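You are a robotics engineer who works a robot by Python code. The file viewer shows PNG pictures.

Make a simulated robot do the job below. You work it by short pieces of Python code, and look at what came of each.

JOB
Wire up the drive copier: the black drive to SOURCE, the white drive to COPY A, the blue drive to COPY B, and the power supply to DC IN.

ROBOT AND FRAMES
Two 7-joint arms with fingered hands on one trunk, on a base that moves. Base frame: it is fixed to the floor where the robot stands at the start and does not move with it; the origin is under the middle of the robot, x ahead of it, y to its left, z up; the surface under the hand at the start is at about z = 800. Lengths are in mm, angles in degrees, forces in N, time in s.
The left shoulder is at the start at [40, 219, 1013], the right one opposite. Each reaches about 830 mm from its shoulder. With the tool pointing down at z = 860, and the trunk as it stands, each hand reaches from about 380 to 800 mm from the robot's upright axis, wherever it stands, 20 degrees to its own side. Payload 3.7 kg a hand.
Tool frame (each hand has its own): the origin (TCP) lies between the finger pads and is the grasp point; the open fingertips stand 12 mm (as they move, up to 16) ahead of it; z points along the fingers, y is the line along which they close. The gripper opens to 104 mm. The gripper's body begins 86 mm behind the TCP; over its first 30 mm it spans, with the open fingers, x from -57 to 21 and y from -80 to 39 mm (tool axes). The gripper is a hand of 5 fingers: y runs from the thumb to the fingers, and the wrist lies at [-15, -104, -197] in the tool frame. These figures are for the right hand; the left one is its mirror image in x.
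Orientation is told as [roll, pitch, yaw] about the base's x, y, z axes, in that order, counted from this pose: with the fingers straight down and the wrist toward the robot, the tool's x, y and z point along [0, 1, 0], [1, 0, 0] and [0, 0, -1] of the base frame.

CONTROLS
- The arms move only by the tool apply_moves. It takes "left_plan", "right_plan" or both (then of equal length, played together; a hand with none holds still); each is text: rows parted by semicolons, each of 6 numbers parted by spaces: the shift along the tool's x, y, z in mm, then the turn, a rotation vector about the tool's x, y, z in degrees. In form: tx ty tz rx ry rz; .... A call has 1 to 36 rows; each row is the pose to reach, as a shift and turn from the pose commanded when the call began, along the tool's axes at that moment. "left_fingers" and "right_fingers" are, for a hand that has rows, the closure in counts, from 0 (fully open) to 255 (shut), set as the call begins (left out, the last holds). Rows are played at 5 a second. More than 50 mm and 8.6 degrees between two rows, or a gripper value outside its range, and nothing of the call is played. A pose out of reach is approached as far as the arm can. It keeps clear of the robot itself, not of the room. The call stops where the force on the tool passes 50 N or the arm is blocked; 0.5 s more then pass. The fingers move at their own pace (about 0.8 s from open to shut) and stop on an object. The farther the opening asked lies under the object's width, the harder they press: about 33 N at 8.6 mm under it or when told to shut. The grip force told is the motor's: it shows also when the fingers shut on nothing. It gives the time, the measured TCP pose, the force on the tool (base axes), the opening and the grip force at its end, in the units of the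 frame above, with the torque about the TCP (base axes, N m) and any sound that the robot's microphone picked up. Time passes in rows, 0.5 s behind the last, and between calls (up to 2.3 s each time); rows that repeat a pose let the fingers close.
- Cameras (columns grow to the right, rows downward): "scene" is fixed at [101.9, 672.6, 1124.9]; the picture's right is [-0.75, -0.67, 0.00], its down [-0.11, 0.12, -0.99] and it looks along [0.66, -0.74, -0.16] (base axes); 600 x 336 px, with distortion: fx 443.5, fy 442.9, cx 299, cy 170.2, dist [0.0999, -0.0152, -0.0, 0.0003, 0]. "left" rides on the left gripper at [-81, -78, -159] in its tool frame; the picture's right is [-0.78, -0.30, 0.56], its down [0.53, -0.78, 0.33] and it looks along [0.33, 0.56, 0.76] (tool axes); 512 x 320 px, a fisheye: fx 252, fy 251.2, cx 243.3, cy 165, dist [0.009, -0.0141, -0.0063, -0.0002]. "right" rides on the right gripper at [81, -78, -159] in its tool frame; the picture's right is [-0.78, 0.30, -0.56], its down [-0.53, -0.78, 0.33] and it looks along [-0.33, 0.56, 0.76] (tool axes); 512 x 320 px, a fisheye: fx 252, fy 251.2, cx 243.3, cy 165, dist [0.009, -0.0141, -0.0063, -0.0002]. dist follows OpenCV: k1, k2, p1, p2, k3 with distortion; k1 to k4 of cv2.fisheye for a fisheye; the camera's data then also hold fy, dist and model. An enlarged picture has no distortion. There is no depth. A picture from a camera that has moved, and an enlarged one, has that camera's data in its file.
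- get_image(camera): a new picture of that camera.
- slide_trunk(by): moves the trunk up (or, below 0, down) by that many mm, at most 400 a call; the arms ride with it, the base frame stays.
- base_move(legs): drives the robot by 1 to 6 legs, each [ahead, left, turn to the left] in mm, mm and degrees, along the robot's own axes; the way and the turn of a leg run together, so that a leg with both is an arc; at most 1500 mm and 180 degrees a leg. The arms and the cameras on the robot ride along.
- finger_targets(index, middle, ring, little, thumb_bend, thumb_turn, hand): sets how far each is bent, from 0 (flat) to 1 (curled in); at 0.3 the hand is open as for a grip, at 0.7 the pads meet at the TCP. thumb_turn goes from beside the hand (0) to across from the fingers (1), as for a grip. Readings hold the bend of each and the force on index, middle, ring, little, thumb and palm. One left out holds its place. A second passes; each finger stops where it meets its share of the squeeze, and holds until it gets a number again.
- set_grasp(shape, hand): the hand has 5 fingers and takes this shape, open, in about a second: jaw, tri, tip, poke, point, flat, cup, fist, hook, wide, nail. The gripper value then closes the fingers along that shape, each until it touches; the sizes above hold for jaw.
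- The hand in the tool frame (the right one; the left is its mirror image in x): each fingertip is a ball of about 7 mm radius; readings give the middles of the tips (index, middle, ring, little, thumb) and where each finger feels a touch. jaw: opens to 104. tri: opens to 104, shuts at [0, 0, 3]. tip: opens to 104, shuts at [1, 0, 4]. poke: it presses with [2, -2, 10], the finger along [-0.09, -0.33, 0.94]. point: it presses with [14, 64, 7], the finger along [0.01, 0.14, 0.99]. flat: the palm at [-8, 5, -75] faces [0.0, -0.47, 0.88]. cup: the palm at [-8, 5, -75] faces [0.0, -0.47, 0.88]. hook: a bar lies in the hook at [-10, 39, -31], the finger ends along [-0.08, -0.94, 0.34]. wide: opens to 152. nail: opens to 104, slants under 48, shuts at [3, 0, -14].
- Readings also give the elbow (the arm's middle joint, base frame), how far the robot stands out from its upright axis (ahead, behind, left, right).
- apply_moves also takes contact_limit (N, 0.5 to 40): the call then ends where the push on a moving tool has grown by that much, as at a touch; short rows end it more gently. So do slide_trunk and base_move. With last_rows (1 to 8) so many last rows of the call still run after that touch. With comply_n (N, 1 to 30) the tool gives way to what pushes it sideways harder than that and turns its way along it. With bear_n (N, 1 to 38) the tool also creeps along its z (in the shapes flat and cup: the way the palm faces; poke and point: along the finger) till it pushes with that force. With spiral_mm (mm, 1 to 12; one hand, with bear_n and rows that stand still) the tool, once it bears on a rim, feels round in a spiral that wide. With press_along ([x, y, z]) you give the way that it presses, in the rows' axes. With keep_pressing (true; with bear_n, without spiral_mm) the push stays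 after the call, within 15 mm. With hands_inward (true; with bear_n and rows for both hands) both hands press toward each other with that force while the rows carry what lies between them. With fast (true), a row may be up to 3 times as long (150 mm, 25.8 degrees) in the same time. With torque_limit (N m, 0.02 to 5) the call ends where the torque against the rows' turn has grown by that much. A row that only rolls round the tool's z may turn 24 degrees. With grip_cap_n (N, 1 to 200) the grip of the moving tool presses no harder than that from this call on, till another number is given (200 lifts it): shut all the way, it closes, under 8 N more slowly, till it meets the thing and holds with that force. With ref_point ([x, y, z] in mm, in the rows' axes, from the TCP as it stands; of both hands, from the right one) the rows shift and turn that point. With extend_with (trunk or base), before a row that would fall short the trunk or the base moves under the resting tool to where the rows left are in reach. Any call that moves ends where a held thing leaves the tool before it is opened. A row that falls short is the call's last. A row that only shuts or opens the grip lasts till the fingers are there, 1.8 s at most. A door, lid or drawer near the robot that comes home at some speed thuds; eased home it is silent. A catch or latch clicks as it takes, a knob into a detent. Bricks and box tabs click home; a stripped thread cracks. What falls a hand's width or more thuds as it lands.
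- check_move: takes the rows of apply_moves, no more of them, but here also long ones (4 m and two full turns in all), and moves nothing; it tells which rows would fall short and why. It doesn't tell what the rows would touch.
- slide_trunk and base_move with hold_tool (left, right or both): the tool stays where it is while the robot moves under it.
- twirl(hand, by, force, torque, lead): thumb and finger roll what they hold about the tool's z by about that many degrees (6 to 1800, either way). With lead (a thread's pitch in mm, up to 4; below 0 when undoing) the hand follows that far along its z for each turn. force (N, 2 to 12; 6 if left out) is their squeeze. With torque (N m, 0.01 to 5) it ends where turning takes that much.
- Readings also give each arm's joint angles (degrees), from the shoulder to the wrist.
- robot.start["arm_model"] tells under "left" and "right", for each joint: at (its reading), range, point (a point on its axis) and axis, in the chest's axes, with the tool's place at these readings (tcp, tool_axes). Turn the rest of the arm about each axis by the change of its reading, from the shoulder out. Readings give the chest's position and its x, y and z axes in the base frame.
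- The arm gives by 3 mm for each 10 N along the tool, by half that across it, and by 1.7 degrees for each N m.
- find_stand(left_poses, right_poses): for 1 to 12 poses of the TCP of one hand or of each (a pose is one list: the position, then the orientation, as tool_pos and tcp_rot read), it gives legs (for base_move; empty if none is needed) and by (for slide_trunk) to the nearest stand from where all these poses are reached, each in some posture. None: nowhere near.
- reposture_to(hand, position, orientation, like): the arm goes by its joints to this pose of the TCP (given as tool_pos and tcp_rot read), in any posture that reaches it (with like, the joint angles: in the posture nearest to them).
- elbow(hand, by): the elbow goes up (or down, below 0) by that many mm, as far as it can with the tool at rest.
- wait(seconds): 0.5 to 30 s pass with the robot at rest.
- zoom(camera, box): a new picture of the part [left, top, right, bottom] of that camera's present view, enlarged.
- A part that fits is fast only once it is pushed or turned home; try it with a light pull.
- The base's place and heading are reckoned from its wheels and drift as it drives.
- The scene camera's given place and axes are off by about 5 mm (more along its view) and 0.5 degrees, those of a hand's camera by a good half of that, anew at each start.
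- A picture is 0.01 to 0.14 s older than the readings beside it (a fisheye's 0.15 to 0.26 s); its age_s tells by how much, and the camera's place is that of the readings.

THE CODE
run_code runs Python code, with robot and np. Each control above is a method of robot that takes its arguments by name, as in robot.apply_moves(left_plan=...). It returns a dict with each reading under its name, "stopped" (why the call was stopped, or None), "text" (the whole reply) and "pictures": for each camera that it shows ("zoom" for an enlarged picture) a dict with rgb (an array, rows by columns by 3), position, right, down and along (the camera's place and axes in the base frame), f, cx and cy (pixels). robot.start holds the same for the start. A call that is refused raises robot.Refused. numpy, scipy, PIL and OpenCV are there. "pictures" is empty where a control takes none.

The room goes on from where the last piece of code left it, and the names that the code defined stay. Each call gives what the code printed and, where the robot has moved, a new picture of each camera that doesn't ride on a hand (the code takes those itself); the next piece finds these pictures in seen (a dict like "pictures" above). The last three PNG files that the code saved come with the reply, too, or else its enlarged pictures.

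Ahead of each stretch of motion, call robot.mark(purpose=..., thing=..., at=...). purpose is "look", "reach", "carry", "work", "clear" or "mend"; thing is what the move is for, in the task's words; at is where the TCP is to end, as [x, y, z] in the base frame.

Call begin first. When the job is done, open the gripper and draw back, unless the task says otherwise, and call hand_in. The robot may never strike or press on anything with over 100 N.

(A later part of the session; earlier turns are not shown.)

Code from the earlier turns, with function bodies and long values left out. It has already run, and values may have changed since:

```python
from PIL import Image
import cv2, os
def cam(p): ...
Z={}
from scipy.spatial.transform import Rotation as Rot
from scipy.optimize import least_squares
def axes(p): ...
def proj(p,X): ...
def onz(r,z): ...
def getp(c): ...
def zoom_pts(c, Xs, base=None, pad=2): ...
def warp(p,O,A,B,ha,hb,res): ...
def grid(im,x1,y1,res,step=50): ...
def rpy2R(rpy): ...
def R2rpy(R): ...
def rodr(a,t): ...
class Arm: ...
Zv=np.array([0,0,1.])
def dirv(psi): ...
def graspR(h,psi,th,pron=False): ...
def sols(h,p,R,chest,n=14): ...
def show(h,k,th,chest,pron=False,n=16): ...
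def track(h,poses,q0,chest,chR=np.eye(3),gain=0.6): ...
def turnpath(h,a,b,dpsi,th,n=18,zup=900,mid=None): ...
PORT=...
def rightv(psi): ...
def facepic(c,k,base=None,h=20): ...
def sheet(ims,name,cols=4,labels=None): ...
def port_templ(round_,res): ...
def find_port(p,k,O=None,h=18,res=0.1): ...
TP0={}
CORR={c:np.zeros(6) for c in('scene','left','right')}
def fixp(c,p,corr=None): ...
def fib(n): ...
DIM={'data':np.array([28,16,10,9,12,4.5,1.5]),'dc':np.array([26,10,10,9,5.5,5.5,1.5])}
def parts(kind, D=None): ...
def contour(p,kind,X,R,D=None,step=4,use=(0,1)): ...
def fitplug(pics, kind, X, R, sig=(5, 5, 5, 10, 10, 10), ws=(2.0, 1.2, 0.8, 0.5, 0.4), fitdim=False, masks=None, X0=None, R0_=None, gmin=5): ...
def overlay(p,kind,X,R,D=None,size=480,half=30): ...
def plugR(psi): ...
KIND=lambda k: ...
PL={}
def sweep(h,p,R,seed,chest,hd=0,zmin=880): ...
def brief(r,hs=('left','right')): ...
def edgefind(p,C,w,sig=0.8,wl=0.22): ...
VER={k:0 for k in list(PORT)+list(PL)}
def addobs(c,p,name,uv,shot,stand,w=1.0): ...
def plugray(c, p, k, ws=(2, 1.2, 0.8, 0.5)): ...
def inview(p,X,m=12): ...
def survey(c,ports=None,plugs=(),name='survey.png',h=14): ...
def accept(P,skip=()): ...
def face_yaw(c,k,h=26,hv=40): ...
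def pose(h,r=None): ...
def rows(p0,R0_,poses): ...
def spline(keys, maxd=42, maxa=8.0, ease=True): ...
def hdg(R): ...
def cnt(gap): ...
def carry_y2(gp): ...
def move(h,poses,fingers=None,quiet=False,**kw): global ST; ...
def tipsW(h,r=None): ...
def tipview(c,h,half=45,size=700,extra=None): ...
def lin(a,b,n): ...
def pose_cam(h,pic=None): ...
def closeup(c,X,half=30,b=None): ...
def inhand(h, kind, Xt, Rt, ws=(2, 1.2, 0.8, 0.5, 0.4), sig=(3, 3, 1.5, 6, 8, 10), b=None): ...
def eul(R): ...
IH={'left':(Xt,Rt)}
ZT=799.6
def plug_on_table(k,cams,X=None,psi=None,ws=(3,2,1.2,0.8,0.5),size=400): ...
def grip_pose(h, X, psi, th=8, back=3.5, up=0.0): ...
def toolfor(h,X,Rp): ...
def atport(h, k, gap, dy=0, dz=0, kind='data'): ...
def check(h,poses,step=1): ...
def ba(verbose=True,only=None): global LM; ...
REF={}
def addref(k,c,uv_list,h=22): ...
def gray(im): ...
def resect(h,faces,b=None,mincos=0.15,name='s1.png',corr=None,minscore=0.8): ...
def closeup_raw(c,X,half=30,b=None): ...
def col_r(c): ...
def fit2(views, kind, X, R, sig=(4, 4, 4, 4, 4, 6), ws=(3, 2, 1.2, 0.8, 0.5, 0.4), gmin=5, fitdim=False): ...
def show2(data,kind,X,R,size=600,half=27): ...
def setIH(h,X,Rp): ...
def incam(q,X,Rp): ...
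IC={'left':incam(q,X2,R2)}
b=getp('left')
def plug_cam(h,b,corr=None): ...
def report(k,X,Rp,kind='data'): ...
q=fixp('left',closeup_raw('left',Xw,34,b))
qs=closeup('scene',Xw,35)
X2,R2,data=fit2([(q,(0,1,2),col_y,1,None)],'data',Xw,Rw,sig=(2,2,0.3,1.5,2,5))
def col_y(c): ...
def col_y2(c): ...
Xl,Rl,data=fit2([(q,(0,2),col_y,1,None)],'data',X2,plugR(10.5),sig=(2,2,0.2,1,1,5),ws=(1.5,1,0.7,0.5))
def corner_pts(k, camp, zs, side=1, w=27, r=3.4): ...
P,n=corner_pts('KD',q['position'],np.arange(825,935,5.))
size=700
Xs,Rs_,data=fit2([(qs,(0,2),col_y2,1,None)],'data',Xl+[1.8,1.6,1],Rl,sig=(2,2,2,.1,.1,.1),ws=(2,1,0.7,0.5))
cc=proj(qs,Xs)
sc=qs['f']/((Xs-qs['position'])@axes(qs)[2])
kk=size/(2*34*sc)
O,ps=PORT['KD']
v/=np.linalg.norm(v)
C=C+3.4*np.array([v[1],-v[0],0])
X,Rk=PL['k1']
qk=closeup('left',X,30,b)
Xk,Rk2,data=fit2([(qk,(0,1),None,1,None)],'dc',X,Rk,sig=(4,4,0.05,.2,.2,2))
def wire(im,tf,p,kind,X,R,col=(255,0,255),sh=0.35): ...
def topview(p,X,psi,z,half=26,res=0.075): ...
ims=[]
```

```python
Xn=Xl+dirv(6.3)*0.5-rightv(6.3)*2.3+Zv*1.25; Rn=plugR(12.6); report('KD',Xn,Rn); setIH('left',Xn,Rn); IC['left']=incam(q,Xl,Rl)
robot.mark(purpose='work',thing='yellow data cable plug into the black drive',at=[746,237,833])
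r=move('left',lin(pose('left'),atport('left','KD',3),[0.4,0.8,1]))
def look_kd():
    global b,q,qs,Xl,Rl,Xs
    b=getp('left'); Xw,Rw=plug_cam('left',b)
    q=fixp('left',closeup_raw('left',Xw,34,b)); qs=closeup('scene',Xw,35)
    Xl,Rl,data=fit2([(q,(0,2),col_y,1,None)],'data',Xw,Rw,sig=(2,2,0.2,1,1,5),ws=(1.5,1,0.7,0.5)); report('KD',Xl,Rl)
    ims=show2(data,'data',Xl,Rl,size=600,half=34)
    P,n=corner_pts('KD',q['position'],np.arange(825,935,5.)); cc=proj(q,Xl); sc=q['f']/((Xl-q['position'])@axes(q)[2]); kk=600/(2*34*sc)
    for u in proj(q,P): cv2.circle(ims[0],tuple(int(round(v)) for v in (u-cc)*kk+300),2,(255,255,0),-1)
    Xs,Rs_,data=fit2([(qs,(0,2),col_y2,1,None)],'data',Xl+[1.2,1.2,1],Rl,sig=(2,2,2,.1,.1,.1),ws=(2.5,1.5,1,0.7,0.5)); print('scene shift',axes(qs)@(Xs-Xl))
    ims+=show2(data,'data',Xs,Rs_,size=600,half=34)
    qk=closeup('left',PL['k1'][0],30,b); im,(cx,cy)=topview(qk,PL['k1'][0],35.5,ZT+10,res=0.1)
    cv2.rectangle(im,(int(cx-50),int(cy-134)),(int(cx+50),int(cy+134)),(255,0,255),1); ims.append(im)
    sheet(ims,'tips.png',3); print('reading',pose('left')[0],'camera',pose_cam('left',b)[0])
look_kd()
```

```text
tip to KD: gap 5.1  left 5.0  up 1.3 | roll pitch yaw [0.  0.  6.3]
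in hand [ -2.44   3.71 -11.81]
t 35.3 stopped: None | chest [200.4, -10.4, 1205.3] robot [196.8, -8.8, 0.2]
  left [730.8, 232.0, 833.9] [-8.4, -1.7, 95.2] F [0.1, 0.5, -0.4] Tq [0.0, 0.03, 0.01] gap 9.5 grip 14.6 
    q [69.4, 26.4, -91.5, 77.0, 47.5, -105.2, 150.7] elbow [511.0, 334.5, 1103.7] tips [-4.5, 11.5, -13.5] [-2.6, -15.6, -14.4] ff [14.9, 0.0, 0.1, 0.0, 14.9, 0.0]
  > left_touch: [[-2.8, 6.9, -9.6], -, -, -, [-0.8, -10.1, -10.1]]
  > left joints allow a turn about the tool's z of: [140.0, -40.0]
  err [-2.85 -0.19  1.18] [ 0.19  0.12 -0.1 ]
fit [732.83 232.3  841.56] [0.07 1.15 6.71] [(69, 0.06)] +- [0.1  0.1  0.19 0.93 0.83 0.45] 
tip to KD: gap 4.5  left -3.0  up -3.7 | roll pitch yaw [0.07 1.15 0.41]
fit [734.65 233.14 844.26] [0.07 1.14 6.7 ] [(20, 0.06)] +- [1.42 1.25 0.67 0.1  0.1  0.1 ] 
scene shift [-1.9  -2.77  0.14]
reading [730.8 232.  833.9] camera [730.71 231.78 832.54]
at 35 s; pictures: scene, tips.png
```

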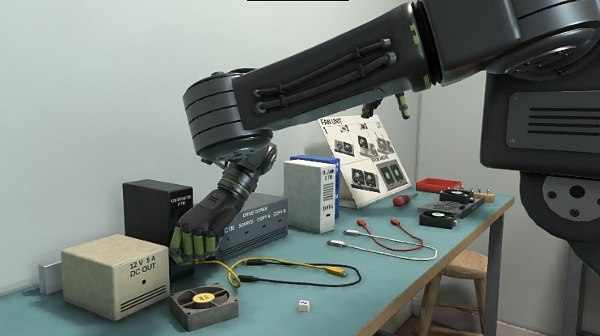

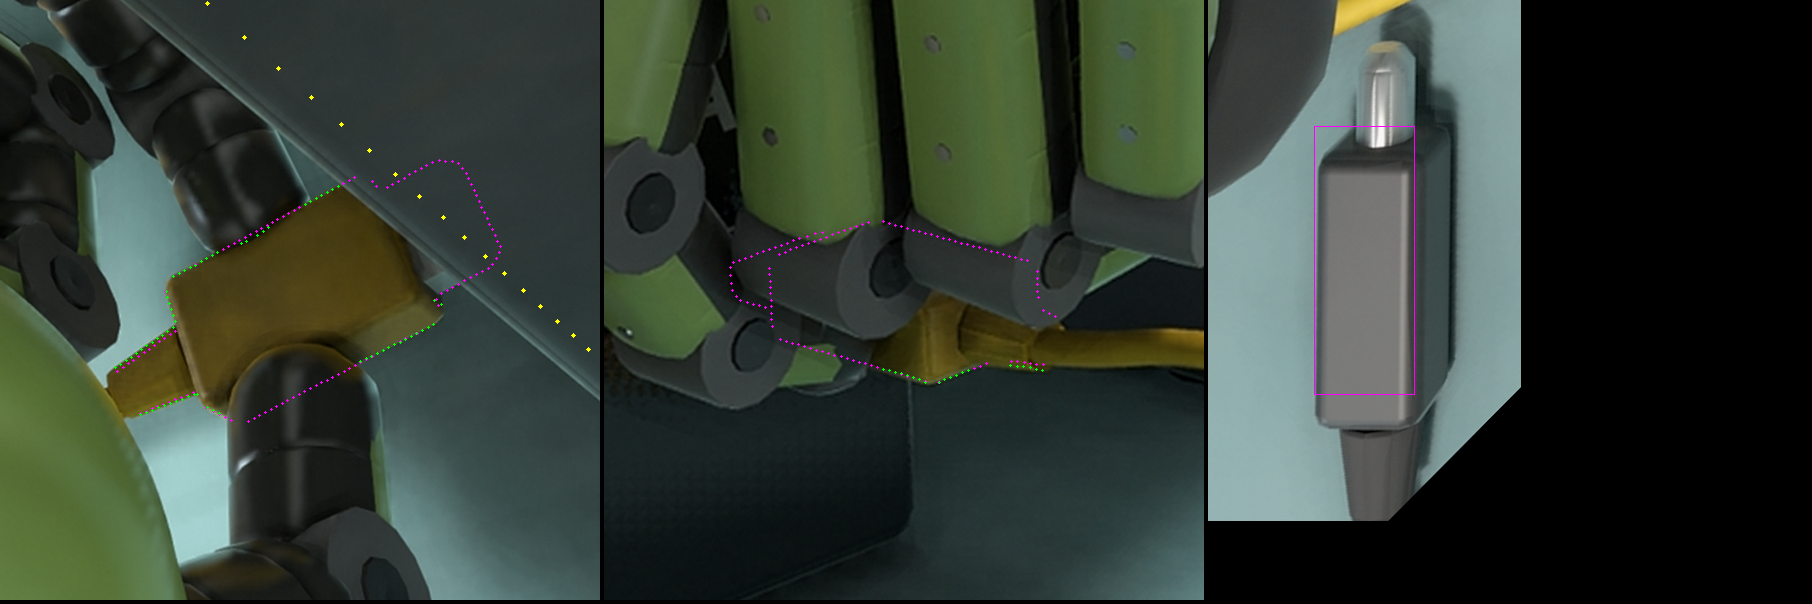

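```python
SHOTS={'kd_gap3':b}
SPH2=fib(400)
BOX={}  # port -> [depth, left, right, top, bottom, radius]
BOX['KD']=np.array([112,27,27,120,43.5,3.4])
def box_contour(p,k,B,n=14):
    # silhouette points and outward normals of a rounded box, per straight edge
    O,ps=PORT[k]; Rb=plugR(ps); D,wl,wr,ht,hb,r=B; lo=np.array([r,-wr+r,-hb+r]); hi=np.array([D-r,wl-r,ht-r]); c=Rb.T@(np.array(p['position'])-O); out={}
    for ax in range(3):
        o=[i for i in range(3) if i!=ax]
        for s0 in(-1,1):
            for s1 in(-1,1):
                C=np.array([hi[o[0]] if s0>0 else lo[o[0]],hi[o[1]] if s1>0 else lo[o[1]]]); v=c[o]-C; d=np.linalg.norm(v); v=v/d
                for sg in(-1,1):
                    nn=v*r/d+sg*np.array([-v[1],v[0]])*np.sqrt(1-(r/d)**2)
                    if nn[0]*s0>=0 and nn[1]*s1>=0: out[(ax,s0,s1)]=sg
    return out
def box_edge(camp,k,B,e,sg,t):
    O,ps=PORT[k]; Rb=plugR(ps); D,wl,wr,ht,hb,r=B; lo=np.array([r,-wr+r,-hb+r]); hi=np.array([D-r,wl-r,ht-r]); c=Rb.T@(camp-O)
    ax,s0,s1=e; o=[i for i in range(3) if i!=ax]
    C=np.array([hi[o[0]] if s0>0 else lo[o[0]],hi[o[1]] if s1>0 else lo[o[1]]]); v=c[o]-C; d=np.linalg.norm(v); v=v/d
    nn=v*r/d+sg*np.array([-v[1],v[0]])*np.sqrt(1-(r/d)**2)
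    P=np.zeros((len(t),3)); P[:,o]=C+r*nn; P[:,ax]=lo[ax]+(hi[ax]-lo[ax])*t; N=np.zeros(3); N[o]=nn
    return O+P@Rb.T,Rb@N
def box_search(p,k,B,wmm,edges=None,n=24,wl=1.0):
    out=[]
    for e,sg in box_contour(p,k,B).items():
        if edges is not None and e not in edges: continue
        t=np.linspace(0.04,0.96,n); P,N=box_edge(np.array(p['position']),k,B,e,sg,t)
        H,W=p['rgb'].shape[:2]; uv=proj(p,P); dist=(P-p['position'])@axes(p)[2]
        for ti,Pi,u,di in zip(t,P,uv,dist):
            if di<15 or not(4<u[0]<W-5 and 4<u[1]<H-5): continue
            if p.get('model')=='fisheye' and np.hypot(u[0]-p['cx'],u[1]-p['cy'])>262: continue
            tt=proj(p,Pi+plugR(PORT[k][1])[:,e[0]]*0.1)-u; tt/=np.linalg.norm(tt); nn=np.array([tt[1],-tt[0]]); s=(proj(p,Pi+N*0.1)-u)@nn/0.1
            nn*=np.sign(s); s=abs(s)
            off,g=edgefind(p,np.array([[0,0,0,0,u[0],u[1],nn[0],nn[1]]]),max(2,wmm*s),wl=wl)
            if g[0]>6: out.append((e,sg,ti,u+off[0]*nn,nn,s))
    return out
def box_res(p,k,B,S):
    r=np.zeros(len(S)); es=[(s[0],s[1]) for s in S]
    for e in set(es):
        i=[j for j,x in enumerate(es) if x==e]; P,_=box_edge(np.array(p['position']),k,B,e[0],e[1],np.array([S[j][2] for j in i]))
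        r[i]=((proj(p,P)-np.array([S[j][3] for j in i]))*np.array([S[j][4] for j in i])).sum(1)/np.array([S[j][5] for j in i])
    return r
def box_draw(p,k,B,S=(),s=2):
    im=cv2.resize(np.asarray(p['rgb']).astype(np.uint8),None,fx=s,fy=s,interpolation=cv2.INTER_CUBIC); im=((im/255.)**0.75*255).astype(np.uint8)
    for e,sg in box_contour(p,k,B).items():
        for u in proj(p,box_edge(np.array(p['position']),k,B,e,sg,np.linspace(0,1,40))[0]): cv2.circle(im,tuple(int(round(v)) for v in (u+0.5)*s-0.5),1,(255,0,255),-1)
    for x in S: cv2.circle(im,tuple(int(round(v)) for v in (x[3]+0.5)*s-0.5),2,(0,255,0),1)
    return im
def rob(r,s): return np.sign(r)*np.sqrt(np.log1p((r/s)**2))
def box_fit(k,pics,sig=(15,.5,.5,3,1,.3),ws=(6,3,1.5,0.8),edges=None):
    B0=BOX[k].astype(float); B=B0.copy()
    for w in ws:
        SS=[box_search(p,k,B,w,edges) for p in pics]
        f=lambda B:np.r_[np.concatenate([rob(box_res(p,k,B,S),max(.15,w/3)) for p,S in zip(pics,SS)]),(B-B0)/np.array(sig)]
        B=least_squares(f,B).x
    BOX[k]=B; print(k,'box',B); return SS
pics=[fixp('scene',Z['b']),fixp('scene',robot.zoom(camera='scene',box=[112,172,200,222])['pictures']['zoom'])]
SS=box_fit('KD',pics,edges=[(2,-1,-1),(2,1,1),(1,1,1),(0,-1,1)])
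sheet([box_draw(p,'KD',BOX['KD'],S,1.5) for p,S in zip(pics,SS)]+[box_draw(fixp('left',b),'KD',BOX['KD'],s=1.75)],'tips.png',2)
```

```text
KD box [131.04  27.93  27.25 121.9   43.5    3.29]
at 35 s; pictures: tips.png
```

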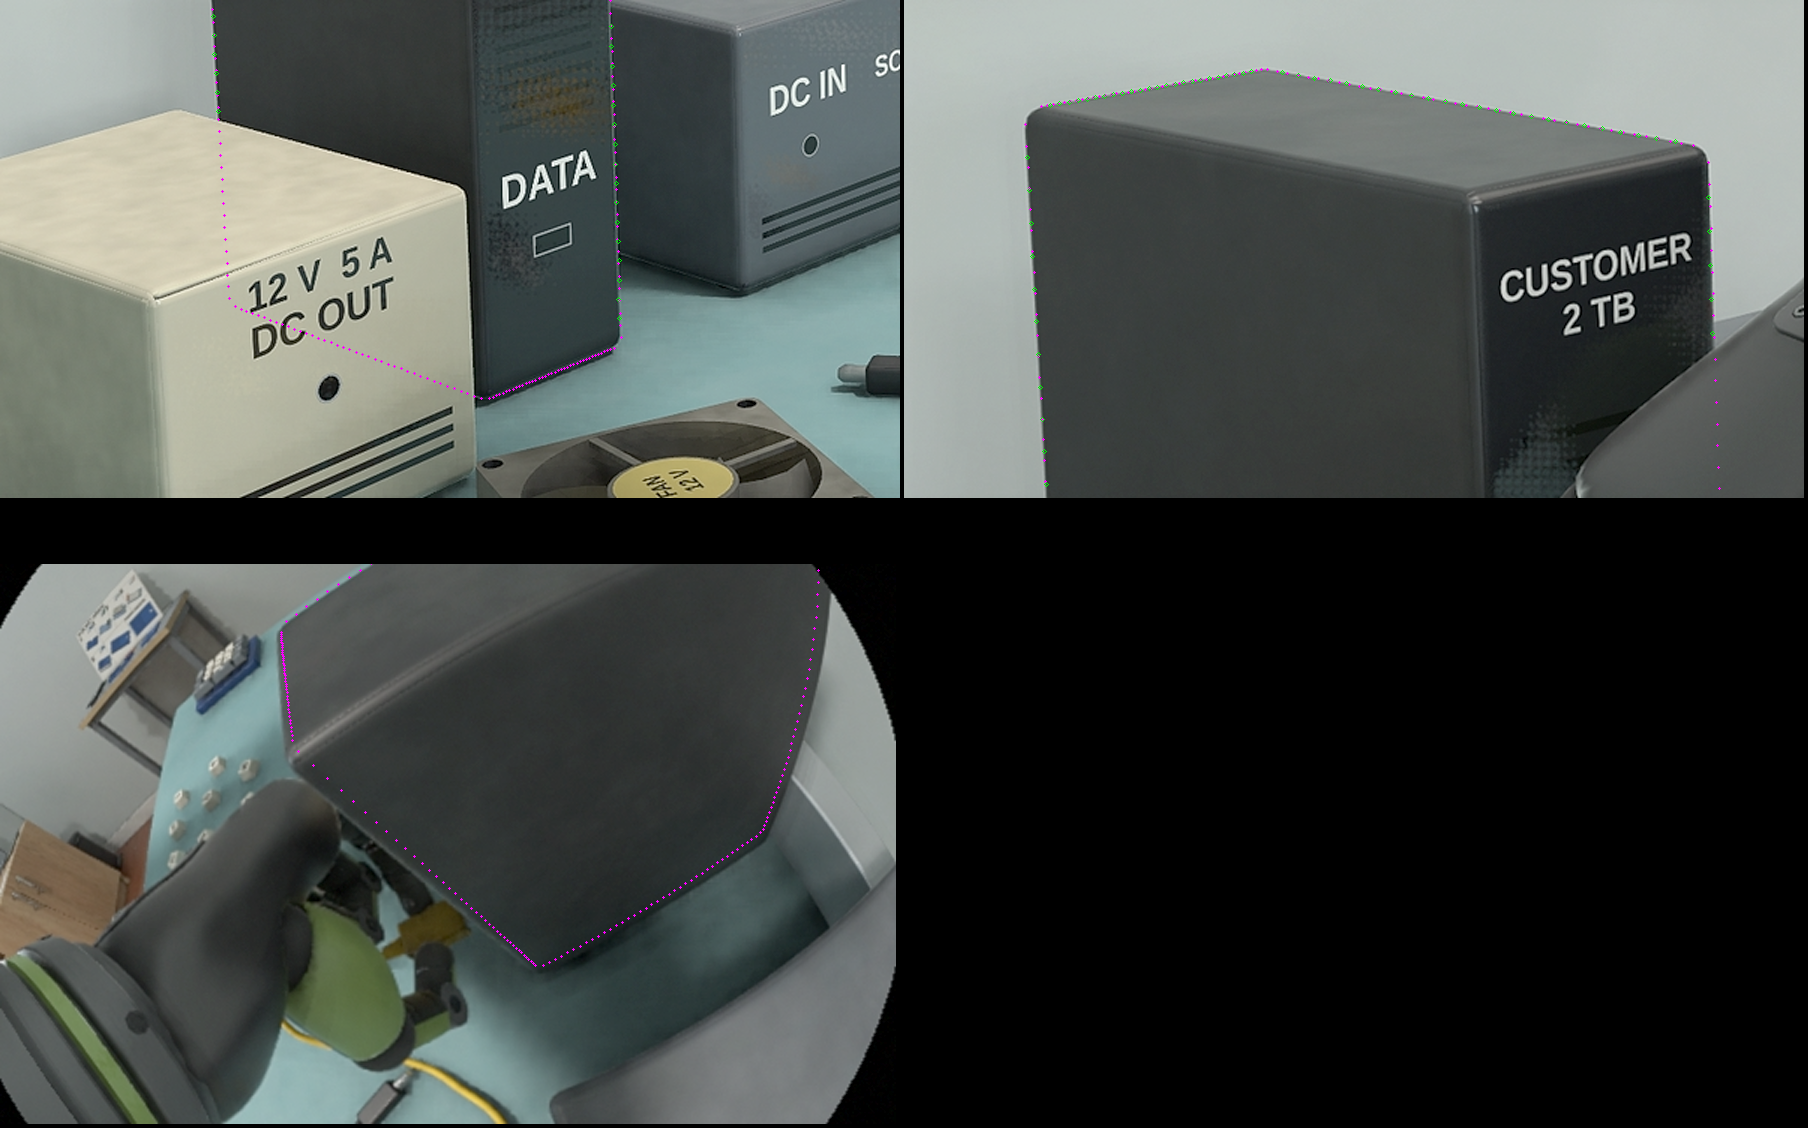

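```python
def shotfit(h,b,boxes=(),points=(),plugscene=None,x0=None,ws=(6,3,1.5,0.8),freebox=(1.5,.4,.4,.7,1,.3)):
    # boxes: (port, edges); points: (X, direction in camera axes, sigma mm); plugscene: (plug place in camera axes, its place by the scene camera)
    x=CORR[h].copy() if x0 is None else x0.copy(); dB=np.zeros(6*len(boxes)); Ms=axes(fixp('scene',robot.start['pictures']['scene']))
    for w in ws:
        q=fixp(h,b,x); SS=[box_search(q,k,BOX[k]+dB[6*i:6*i+6],w,e) for i,(k,e) in enumerate(boxes)]
        b.update({k_:v for k_,v in q.items() if k_.startswith('_c')})
        def f(y,split=False):
            x=y[:6]; q=fixp(h,b,x); M=axes(q); R_=[]
            for i,(k,e) in enumerate(boxes): R_.append(box_res(q,k,BOX[k]+y[6+6*i:12+6*i],SS[i]))
            rp=[np.cross(X-q['position'],M.T@d)/s for X,d,s in points]
            rs=[]
            if plugscene is not None:
                Xp=q['position']+M.T@plugscene[0]; v=plugscene[1]-robot.start['pictures']['scene']['position']; v/=np.linalg.norm(v); rs=[np.cross(Xp-plugscene[1],v)/0.4]
            if split: return R_,rp,rs
            return np.concatenate([0.5*rob(r,max(.2,w/3)) for r in R_]+rp+rs+[(x-CORR[h])/[2.5,2.5,2.5,.5,.5,.5],y[6:]/np.tile(freebox,len(boxes))])
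        sol=least_squares(f,np.r_[x,dB]); x=sol.x[:6]; dB=sol.x[6:]
    R_,rp,rs=f(sol.x,True)
    print('shot',x-CORR[h],'+-',np.sqrt(np.diag(np.linalg.inv(sol.jac.T@sol.jac)))[:6],'box',dB,[(len(r),round(float(np.median(abs(r))),2)) for r in R_],'points',[round(float(np.linalg.norm(r)),1) for r in rp],'scene',[round(float(np.linalg.norm(r)),1) for r in rs])
    return x,SS,dB
qn=fixp('left',b); Xk=np.r_[PL['k1'][0][:2],ZT+10]; dk=Xk+rightv(35.5)*0.2-dirv(35.5)*3.3-qn['position']; dk=axes(qn)@dk/np.linalg.norm(dk)
IC['left']=incam(q,Xl,Rl)
ED=[(2,-1,-1),(2,1,-1),(1,-1,1),(0,1,1)]
for pts_,ps_ in (((),None),([(Xk,dk,0.5)],None),([(Xk,dk,0.5)],(IC['left'][0],Xs))):
    x,SS,dB=shotfit('left',b,[('KD',ED)],pts_,ps_); report('KD',*plug_cam('left',b,x))
Image.fromarray(box_draw(fixp('left',b,x),'KD',BOX['KD']+dB,SS[0],s=2.5)).save('tips.png')
```

```text
shot [ 0.72 -3.57  2.1  -0.43 -0.4  -0.02] +- [0.78 0.68 1.01 0.26 0.21 0.31] box [ 0.64 -0.03  0.07  0.03  0.   -0.04] [(70, 0.07)] points [] scene []
tip to KD: gap 4.3  left 0.0  up -4.2 | roll pitch yaw [-0.08  1.56  0.78]
shot [ 1.06 -2.79  2.59 -0.31 -0.26 -0.42] +- [0.54 0.67 0.74 0.2  0.19 0.19] box [ 0.93 -0.09 -0.04 -0.47  0.    0.04] [(70, 0.08)] points [1.1] scene []
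tip to KD: gap 3.7  left -0.2  up -5.1 | roll pitch yaw [0.03 1.19 0.99]
shot [ 1.34 -3.93 -1.17 -0.22 -0.35 -0.64] +- [0.57 0.65 0.38 0.19 0.2  0.18] box [ 2.73  0.05  0.42  0.97 -0.01 -0.19] [(72, 0.06)] points [2.3] scene [2.9]
tip to KD: gap 2.2  left -1.2  up -1.6 | roll pitch yaw [0.19 1.1  1.16]
at 35 s; pictures: tips.png
```

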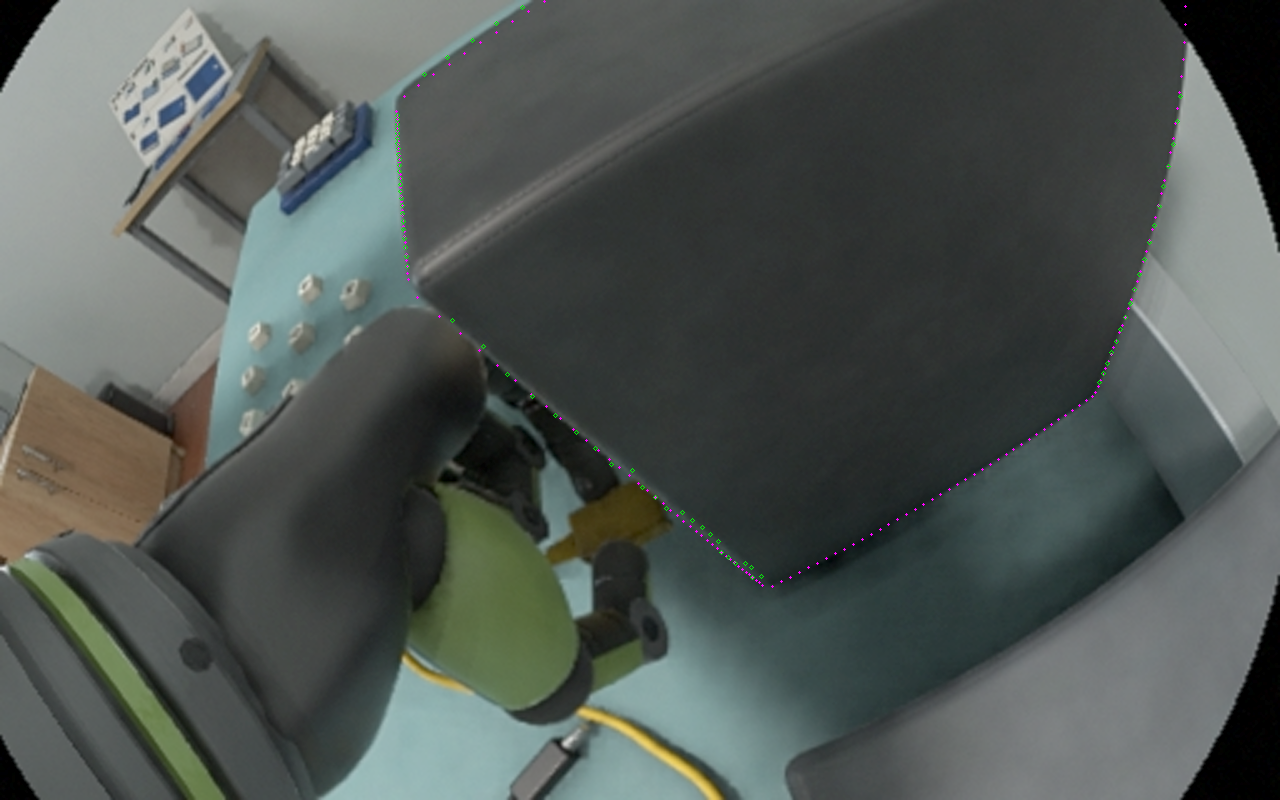

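```python
DIM['data']=np.array([27.1,16.2,10,9.1,12.1,4.5,1.5])
for dep in (183.5,182.3,181):
    v=IC['left'][0]/np.linalg.norm(IC['left'][0]); IC['left']=(v*dep,IC['left'][1])
    x,SS,dB=shotfit('left',b,[('KD',ED)],[(Xk,dk,0.5)],(IC['left'][0],Xs)); report('KD',*plug_cam('left',b,x))
IC['left']=(v*182.3,IC['left'][1]); x,SS,dB=shotfit('left',b,[('KD',ED)],[(Xk,dk,0.5)],(IC['left'][0],Xs)); Xn,Rn=plug_cam('left',b,x)
qq=fixp('left',closeup_raw('left',Xn,34,b),x)
Xn,Rn,data=fit2([(qq,(0,2),col_y,1,None),(qs,(0,2),col_y2,1,None)],'data',Xn,Rn,sig=(2,2,2,1,1,3),ws=(1,0.7,0.5)); report('KD',Xn,Rn)
sheet(show2(data,'data',Xn,Rn,size=700,half=30),'tips.png',2)
```

```text
shot [ 1.08 -2.92  1.43 -0.25 -0.29 -0.47] +- [0.52 0.66 0.38 0.2  0.19 0.18] box [ 1.72 -0.05  0.05  0.13  0.   -0.02] [(70, 0.07)] points [1.6] scene [0.9]
tip to KD: gap 3.0  left -1.9  up -1.3 | roll pitch yaw [0.1  1.16 1.02]
shot [ 1.11 -2.78  2.37 -0.31 -0.28 -0.42] +- [0.52 0.64 0.38 0.19 0.19 0.18] box [ 1.11 -0.09 -0.03 -0.39  0.    0.03] [(70, 0.08)] points [1.3] scene [0.3]
tip to KD: gap 2.9  left -2.2  up -1.2 | roll pitch yaw [0.04 1.21 1.  ]
shot [ 1.   -2.56  3.39 -0.34 -0.22 -0.4 ] +- [0.53 0.63 0.38 0.19 0.19 0.18] box [ 0.27 -0.06 -0.   -0.77  0.    0.06] [(70, 0.06)] points [0.8] scene [0.4]
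tip to KD: gap 2.9  left -2.4  up -1.0 | roll pitch yaw [-0.02  1.19  0.97]
shot [ 1.11 -2.78  2.37 -0.31 -0.28 -0.42] +- [0.52 0.64 0.38 0.19 0.19 0.18] box [ 1.11 -0.09 -0.03 -0.39  0.    0.03] [(70, 0.08)] points [1.3] scene [0.3]
fit [735.01 233.13 844.07] [0.54 0.88 7.34] [(68, 0.07), (20, 0.09)] +- [0.06 0.06 0.12 0.86 0.69 0.35] 
tip to KD: gap 2.7  left -2.2  up -1.1 | roll pitch yaw [0.54 0.88 1.04]
at 35 s; pictures: tips.png
```

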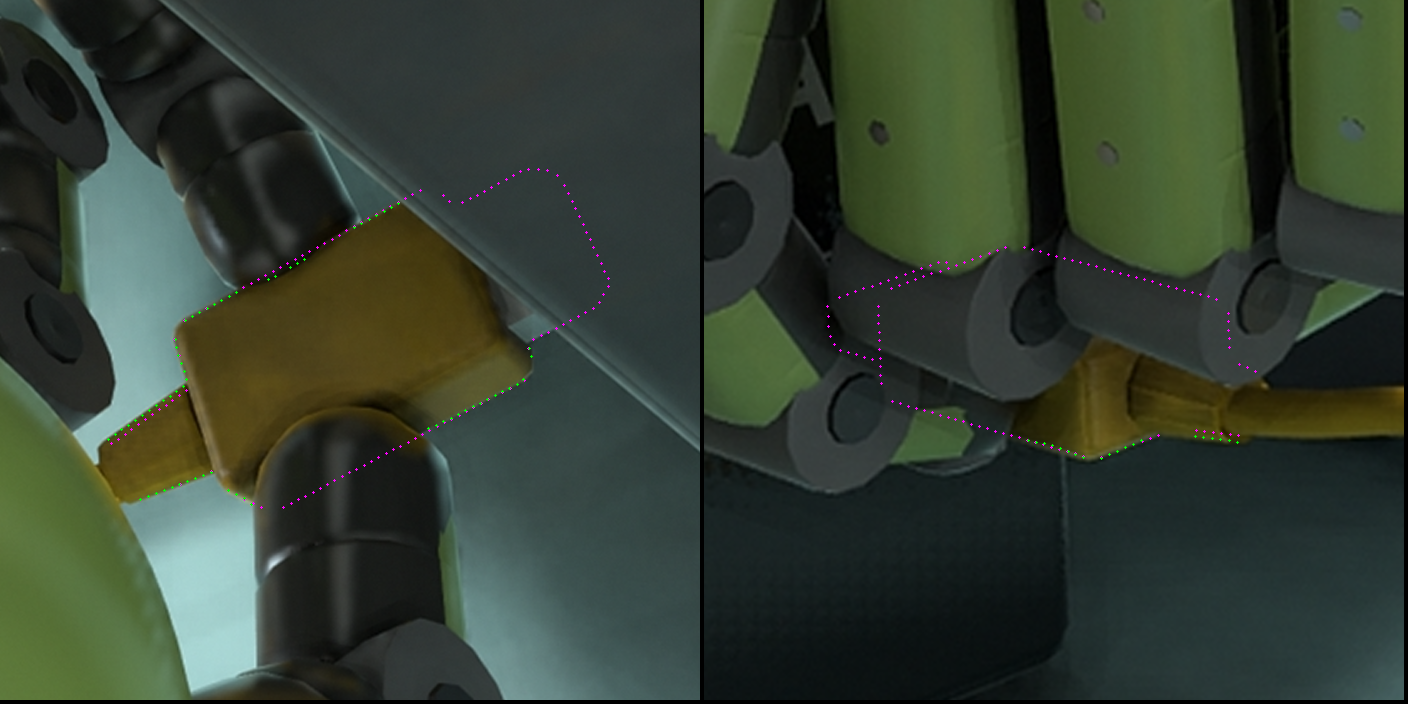

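```python
setIH('left',Xn,plugR(7.1)); IC['left']=incam(qq,Xn,Rn)
path=[atport('left','KD',g) for g in (2.2,1.6,1,0,-1,-2,-3,-4,-5,-6,-7,-8,-9,-10,-11)]
path[0]=lin(pose('left'),path[0],[0.7])[0]
r=move('left',path,contact_limit=5)
def tipnow(h,k,kind='data'):
    p,R=pose(h); report(k,p+R@IH[h][0],R@IH[h][1],kind)
tipnow('left','KD')
def peek(h,k,half=34,kind='data'):
    O,ps=PORT[k]; X=O-dirv(ps)*DIM[kind][0]/2
    sheet([overlay(closeup(c,X,half),kind,X,plugR(ps),size=650,half=half) for c in(h,'scene')],'tips.png',2)
peek('left','KD')
```

```text
in hand [-5.73  1.04 -9.41]
t 37.7 stopped: stopped in row 9 (left hand): the force on the tool changed by as much as was asked; the commanded pose now lies on the row's line, as far along as the tool got | chest [200.1, -10.4, 1204.7] robot [196.8, -8.8, 0.2]
  left [735.2, 234.8, 832.9] [-8.8, -1.4, 94.4] F [-2.3, 0.0, 0.7] Tq [0.0, -0.04, 0.0] gap 9.4 grip 14.8 
    q [69.7, 26.8, -91.6, 76.8, 47.3, -104.1, 149.5] elbow [513.2, 336.8, 1101.6] tips [-4.5, 11.5, -13.5] [-4.6, -14.7, -13.9] ff [15.2, 0.0, 0.0, 0.0, 15.2, 0.0]
  > left_touch: [[-1.5, 7.0, -9.5], -, -, -, [-1.4, -10.1, -9.9]]
  > left joints allow a turn about the tool's z of: [140.0, -50.0]
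  > stopped in row 9 (left hand): the force on the tool changed by as much as was asked; the commanded pose now lies on the row's line, as far along as the tool got
  err [-8.95 -1.36 -1.78] [-0.27 -0.42 -0.01]
tip to KD: gap -1.9  left -0.3  up -1.6 | roll pitch yaw [-0.31 -0.39 -0.01]
at 38 s; pictures: scene, tips.png
```

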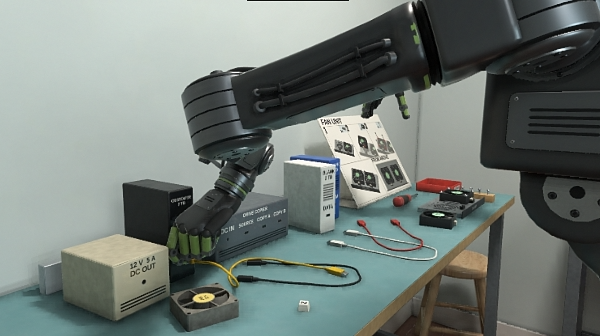

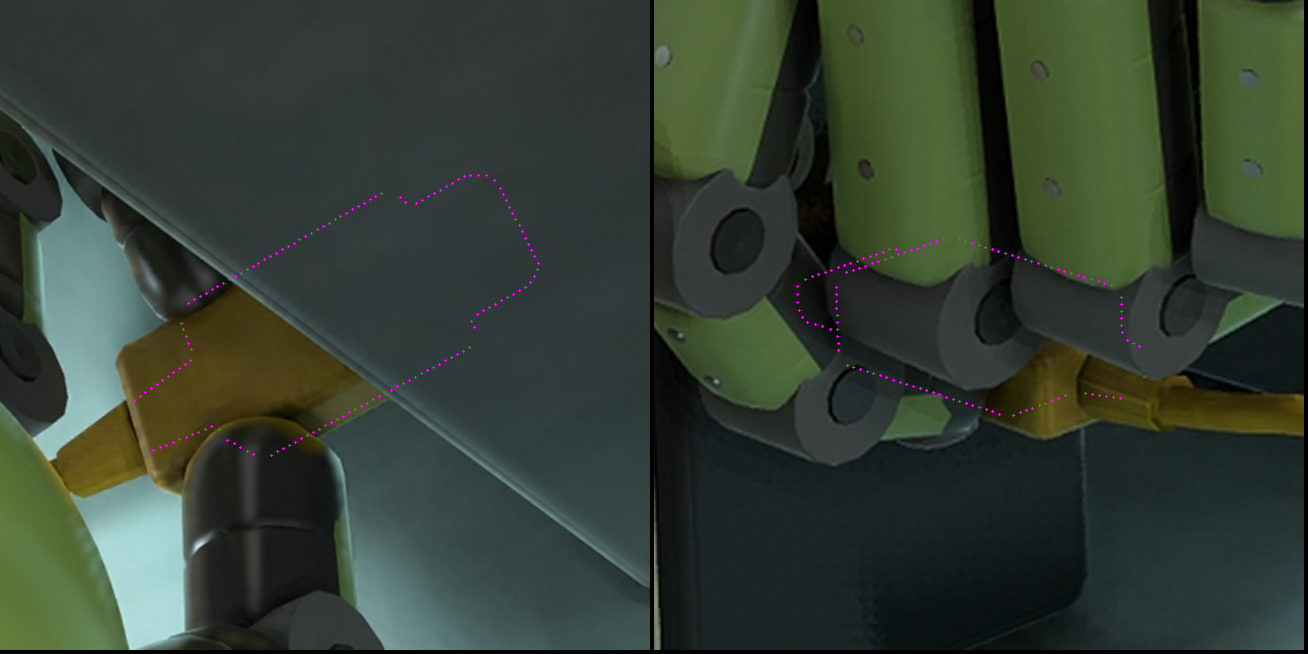

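```python
def measure_kd(depth=182.3):
    global b,qq,qs
    b=getp('left'); SHOTS[f'kd{len(SHOTS)}']=b
    x,SS,dB=shotfit('left',b,[('KD',ED)],freebox=(.5,.2,.2,.3,1,.2)); Xn,Rn=plug_cam('left',b,x); report('KD',Xn,Rn)
    raw=closeup_raw('left',Xn,34,b); qq=fixp('left',raw,x); qs=closeup('scene',Xn,35)
    Xl,Rl,data=fit2([(qq,(0,2),col_y,1,None)],'data',Xn,Rn,sig=(2,2,0.2,1,1,5),ws=(2,1.5,1,0.7,0.5)); report('KD',Xl,Rl)
    c,Rc=incam(qq,Xl,Rl); c*=depth/np.linalg.norm(c)
    Xs,_,data=fit2([(qs,(0,2),col_y2,1,None)],'data',Xl,Rl,sig=(2,2,2,.1,.1,.1),ws=(3,2,1,0.7,0.5))
    x,SS,dB=shotfit('left',b,[('KD',ED)],(),(c,Xs),x0=x,ws=(1.5,0.8),freebox=(.5,.2,.2,.3,1,.2)); IC['left']=(c,Rc); Xn,Rn=plug_cam('left',b,x); qq=fixp('left',raw,x)
    Xn,Rn,data=fit2([(qq,(0,2),col_y,1,None),(qs,(0,2),col_y2,1,None)],'data',Xn,Rn,sig=(2,2,2,1,2,3),ws=(1,0.7,0.5)); report('KD',Xn,Rn)
    sheet(show2(data,'data',Xn,Rn,size=700,half=30),'tips.png',2); return Xn,Rn
BOX['KD']=BOX['KD']+dB
_parts=parts
def parts(kind,D=None):
    P=_parts(kind,D); L_=(DIM[kind] if D is None else D)[0]; an=np.linspace(0,2*np.pi,24,endpoint=False)
    P[2]=np.array([[x,np.cos(a)*rr,np.sin(a)*rr] for x,rr in((-L_/2,3.85 if kind=='data' else 4.1),(-L_/2-10,2.95 if kind=='data' else 3.1)) for a in an]); return P
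Xn,Rn=measure_kd()
# has the drive itself moved?
p=fixp('scene',zoom_pts('scene',[PORT['KD'][0]+rightv(6.3)*a+Zv*v for a in(-25,25) for v in(80,125)]))
def face_shift(k,u,v,c='scene',s=6):
    O,ps=PORT[k]; A=rightv(ps); X=O+A*u+Zv*v; ref=[r for r in REF[k] if r[2:]==(u,v)][0]
    t=gray(warp(fixp(ref[0],ref[1]),X,A,-Zv,9,7.5,0.15)[0]); p=fixp(c,zoom_pts(c,[X+a*A*22+b_*Zv*22 for a in(-1,1) for b_ in(-1,1)]))
    m=cv2.matchTemplate(gray(warp(p,X,A,-Zv,9+s,7.5+s,0.15)[0]),t,cv2.TM_CCOEFF_NORMED); r_,c_=np.unravel_index(m.argmax(),m.shape)
    return round(c_*0.15-s,2),round(s-r_*0.15,2),round(float(m.max()),2)
print('drive print shift (right, up)',face_shift('KD',-13,104),face_shift('KD',0,96))
```

```text
shot [ 2.16 -0.94  1.85 -0.31 -0.21  0.27] +- [0.68 0.54 0.68 0.24 0.19 0.31] box [ 0.01  0.    0.01  0.03 -0.   -0.01] [(72, 0.05)] points [] scene []
tip to KD: gap -2.1  left -1.5  up -0.7 | roll pitch yaw [ 0.01  1.02 -0.33]
fit [739.5  235.2  844.48] [0.29 0.63 6.87] [(60, 0.1)] +- [0.12 0.1  0.2  0.98 0.93 0.5 ] 
tip to KD: gap -2.0  left -0.8  up -0.6 | roll pitch yaw [0.29 0.63 0.57]
fit [740.4  236.66 844.09] [0.29 0.61 6.86] [(23, 0.13)] +- [1.42 1.24 0.68 0.1  0.1  0.1 ] 
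shot [ 1.4  -0.54  2.63  0.21  0.21  0.17] +- [0.52 0.55 0.37 0.2  0.17 0.34] box [-0.1   0.02 -0.01 -0.01  0.    0.02] [(72, 0.08)] points [] scene [0.4]
fit [740.39 236.39 844.45] [ 0.89 -2.59  5.32] [(58, 0.11), (22, 0.07)] +- [0.06 0.07 0.14 0.86 0.67 0.35] 
tip to KD: gap -3.0  left -0.3  up 0.6 | roll pitch yaw [ 0.89 -2.59 -0.98]
drive print shift (right, up) (np.float64(0.0), np.float64(0.0), 1.0) (np.float64(0.0), np.float64(0.0), 1.0)
at 38 s; pictures: tips.png
```

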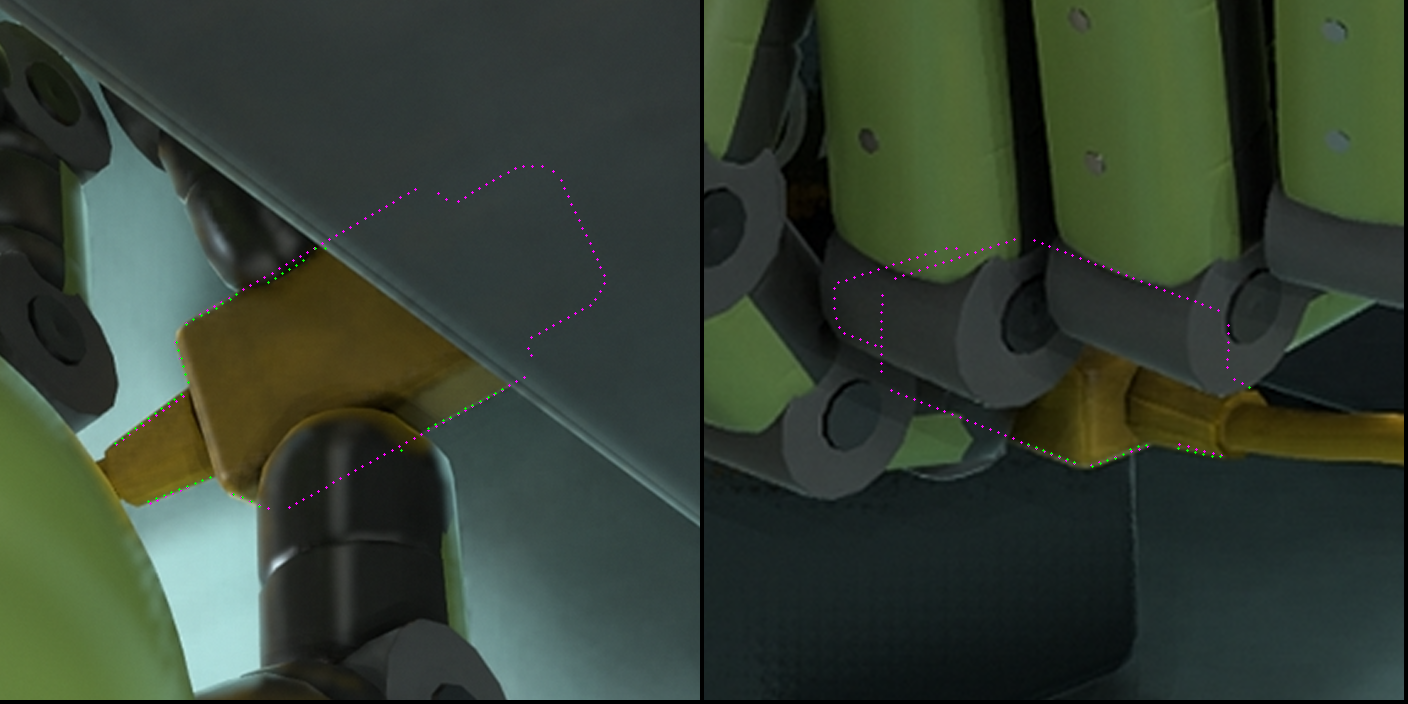

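```python
p,R=pose('left'); d=dirv(6.3)
path=[(p+d*s+Zv*min(0.5,s*0.3),R) for s in np.arange(1,10.1,1)]
r=move('left',path+[path[-1]],contact_limit=15)
print('drive print shift (right, up)',face_shift('KD',-13,104),face_shift('KD',0,96))
peek('left','KD')
```

```text
t 40.1 stopped: None | chest [198.3, -11.9, 1204.3] robot [196.8, -8.8, 0.2]
  left [742.6, 235.7, 833.2] [-8.6, -1.5, 94.6] F [-8.5, -0.2, 1.7] Tq [0.02, -0.1, -0.03] gap 9.9 grip 15.4 
    q [69.9, 25.8, -91.4, 74.2, 47.1, -103.3, 148.1] elbow [513.1, 331.0, 1102.7] tips [-4.5, 11.5, -13.5] [-2.6, -15.0, -15.0] ff [15.4, 0.1, 0.1, 0.0, 15.2, 0.0]
  > left_touch: [[-1.6, 6.6, -11.2], -, -, -, [-0.3, -8.8, -13.2]]
  > left joints allow a turn about the tool's z of: [130.0, -60.0]
  err [-2.54 -0.2  -0.2 ] [0.08 0.21 0.21]
drive print shift (right, up) (np.float64(-0.45), np.float64(0.45), 0.98) (np.float64(-0.45), np.float64(0.45), 0.98)
at 40 s; pictures: scene, tips.png
```

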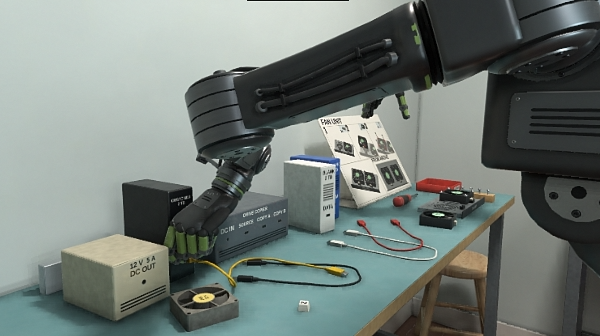

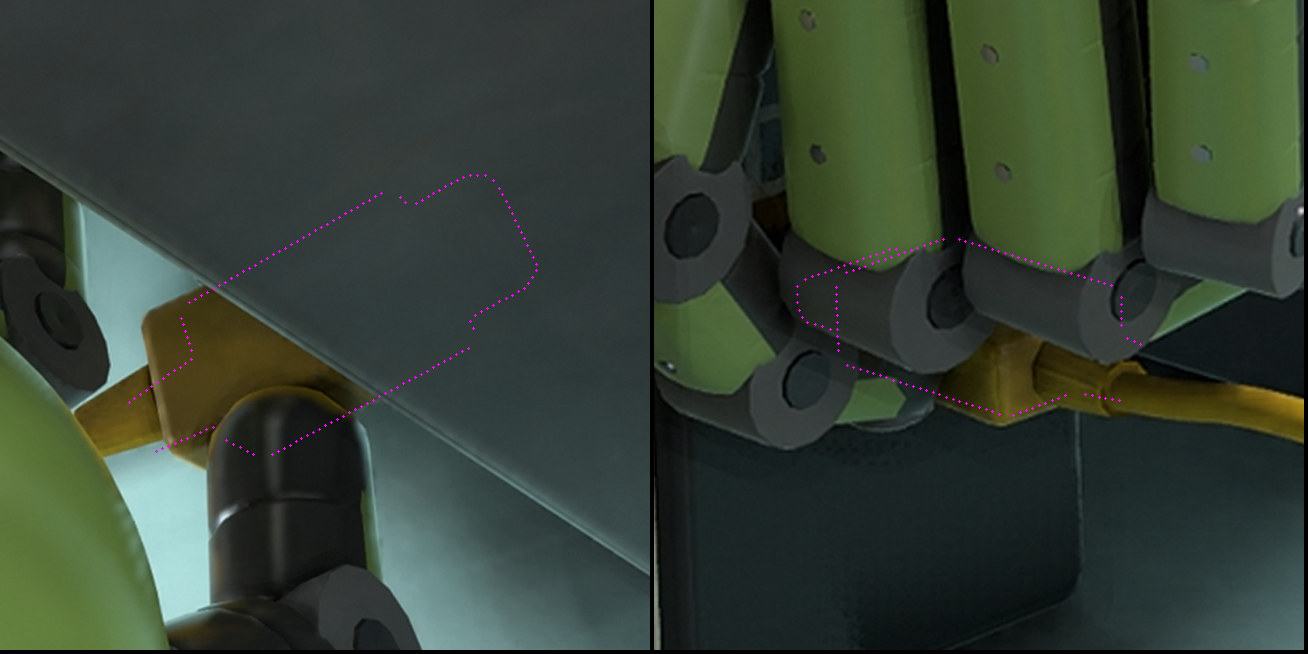

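```python
print(r['text'][-900:])
PORT['KD'][0]=PORT['KD'][0]+dirv(6.3)*0.55
Xn,Rn=measure_kd()
```

```text
47.1, -103.3, 148.1]
left_elbow: [513.1, 331.0, 1102.7]
right_tool_pos: [700.6, -333.7, 1083.0]
right_tcp_rot: [0.1, 0.1, 0.1]
right_contact_force: [0.4, -0.1, 0.2]
right_torque: [-0.02, -0.03, -0.03]
right_finger_gap: 103.8
right_finger_force: 0.0
right_shape: jaw
right_bend: [0.3, 0.3, 0.3, 0.3, 0.3, 0.97]
right_finger forces: [0.1, 0.0, 0.0, 0.0, 0.1, 0.1]
right_fingertips: [[5.5, 58.1, 3.0], [-11.4, 59.4, 4.0], [-28.0, 58.9, -0.6], [-43.1, 57.1, -18.9], [-0.3, -58.9, 1.9]]
right_joint angles: [-27.4, 128.5, 20.8, 109.4, -88.7, 39.5, -132.6]
right_elbow: [344.9, -472.3, 1377.7]
left joints allow a turn about the tool's z of: [130.0, -60.0]
trunk travel left (down, up): [-442.0, 29.0]
robot x, y, heading: [196.8, -8.8, 0.2]
stands out: [580.0, 314.0, 406.0, 543.0]
chest position: [198.3, -11.9, 1204.3]
chest axes: [[1.0, 0.0016, -0.0011], [-0.0016, 1.0, 0.0009], [0.0011, -0.0009, 1.0]]
shot [ 0.95 -1.01  2.41 -0.33 -0.08  0.37] +- [0.74 0.55 0.71 0.24 0.2  0.35] box [-0.01  0.02  0.03  0.03 -0.   -0.01] [(74, 0.08)] points [] scene []
tip to KD: gap -6.6  left 0.1  up 0.2 | roll pitch yaw [0.28 0.7  0.46]
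fit [742.23 236.81 845.29] [0.13 0.46 1.55] [(46, 0.08)] +- [0.12 0.12 0.2  0.94 0.91 0.5 ] 
tip to KD: gap -4.2  left -1.6  up 0.3 | roll pitch yaw [ 0.13  0.46 -4.75]
fit [743.05 237.98 844.97] [0.13 0.44 1.53] [(18, 0.09)] +- [1.53 1.1  0.69 0.1  0.1  0.1 ] 
shot [-0.22 -0.71  3.72  0.05  0.21  0.92] +- [0.52 0.51 0.35 0.18 0.16 0.26] box [-0.12  0.01 -0.07 -0.02  0.    0.05] [(74, 0.09)] points [] scene [1.2]
fit [741.94 238.23 845.34] [ 0.4  -0.73  0.36] [(46, 0.1), (16, 0.08)] +- [0.07 0.07 0.12 0.89 0.52 0.31] 
tip to KD: gap -4.0  left -0.6  up 0.8 | roll pitch yaw [ 0.4  -0.73 -5.94]
at 40 s; pictures: tips.png
```

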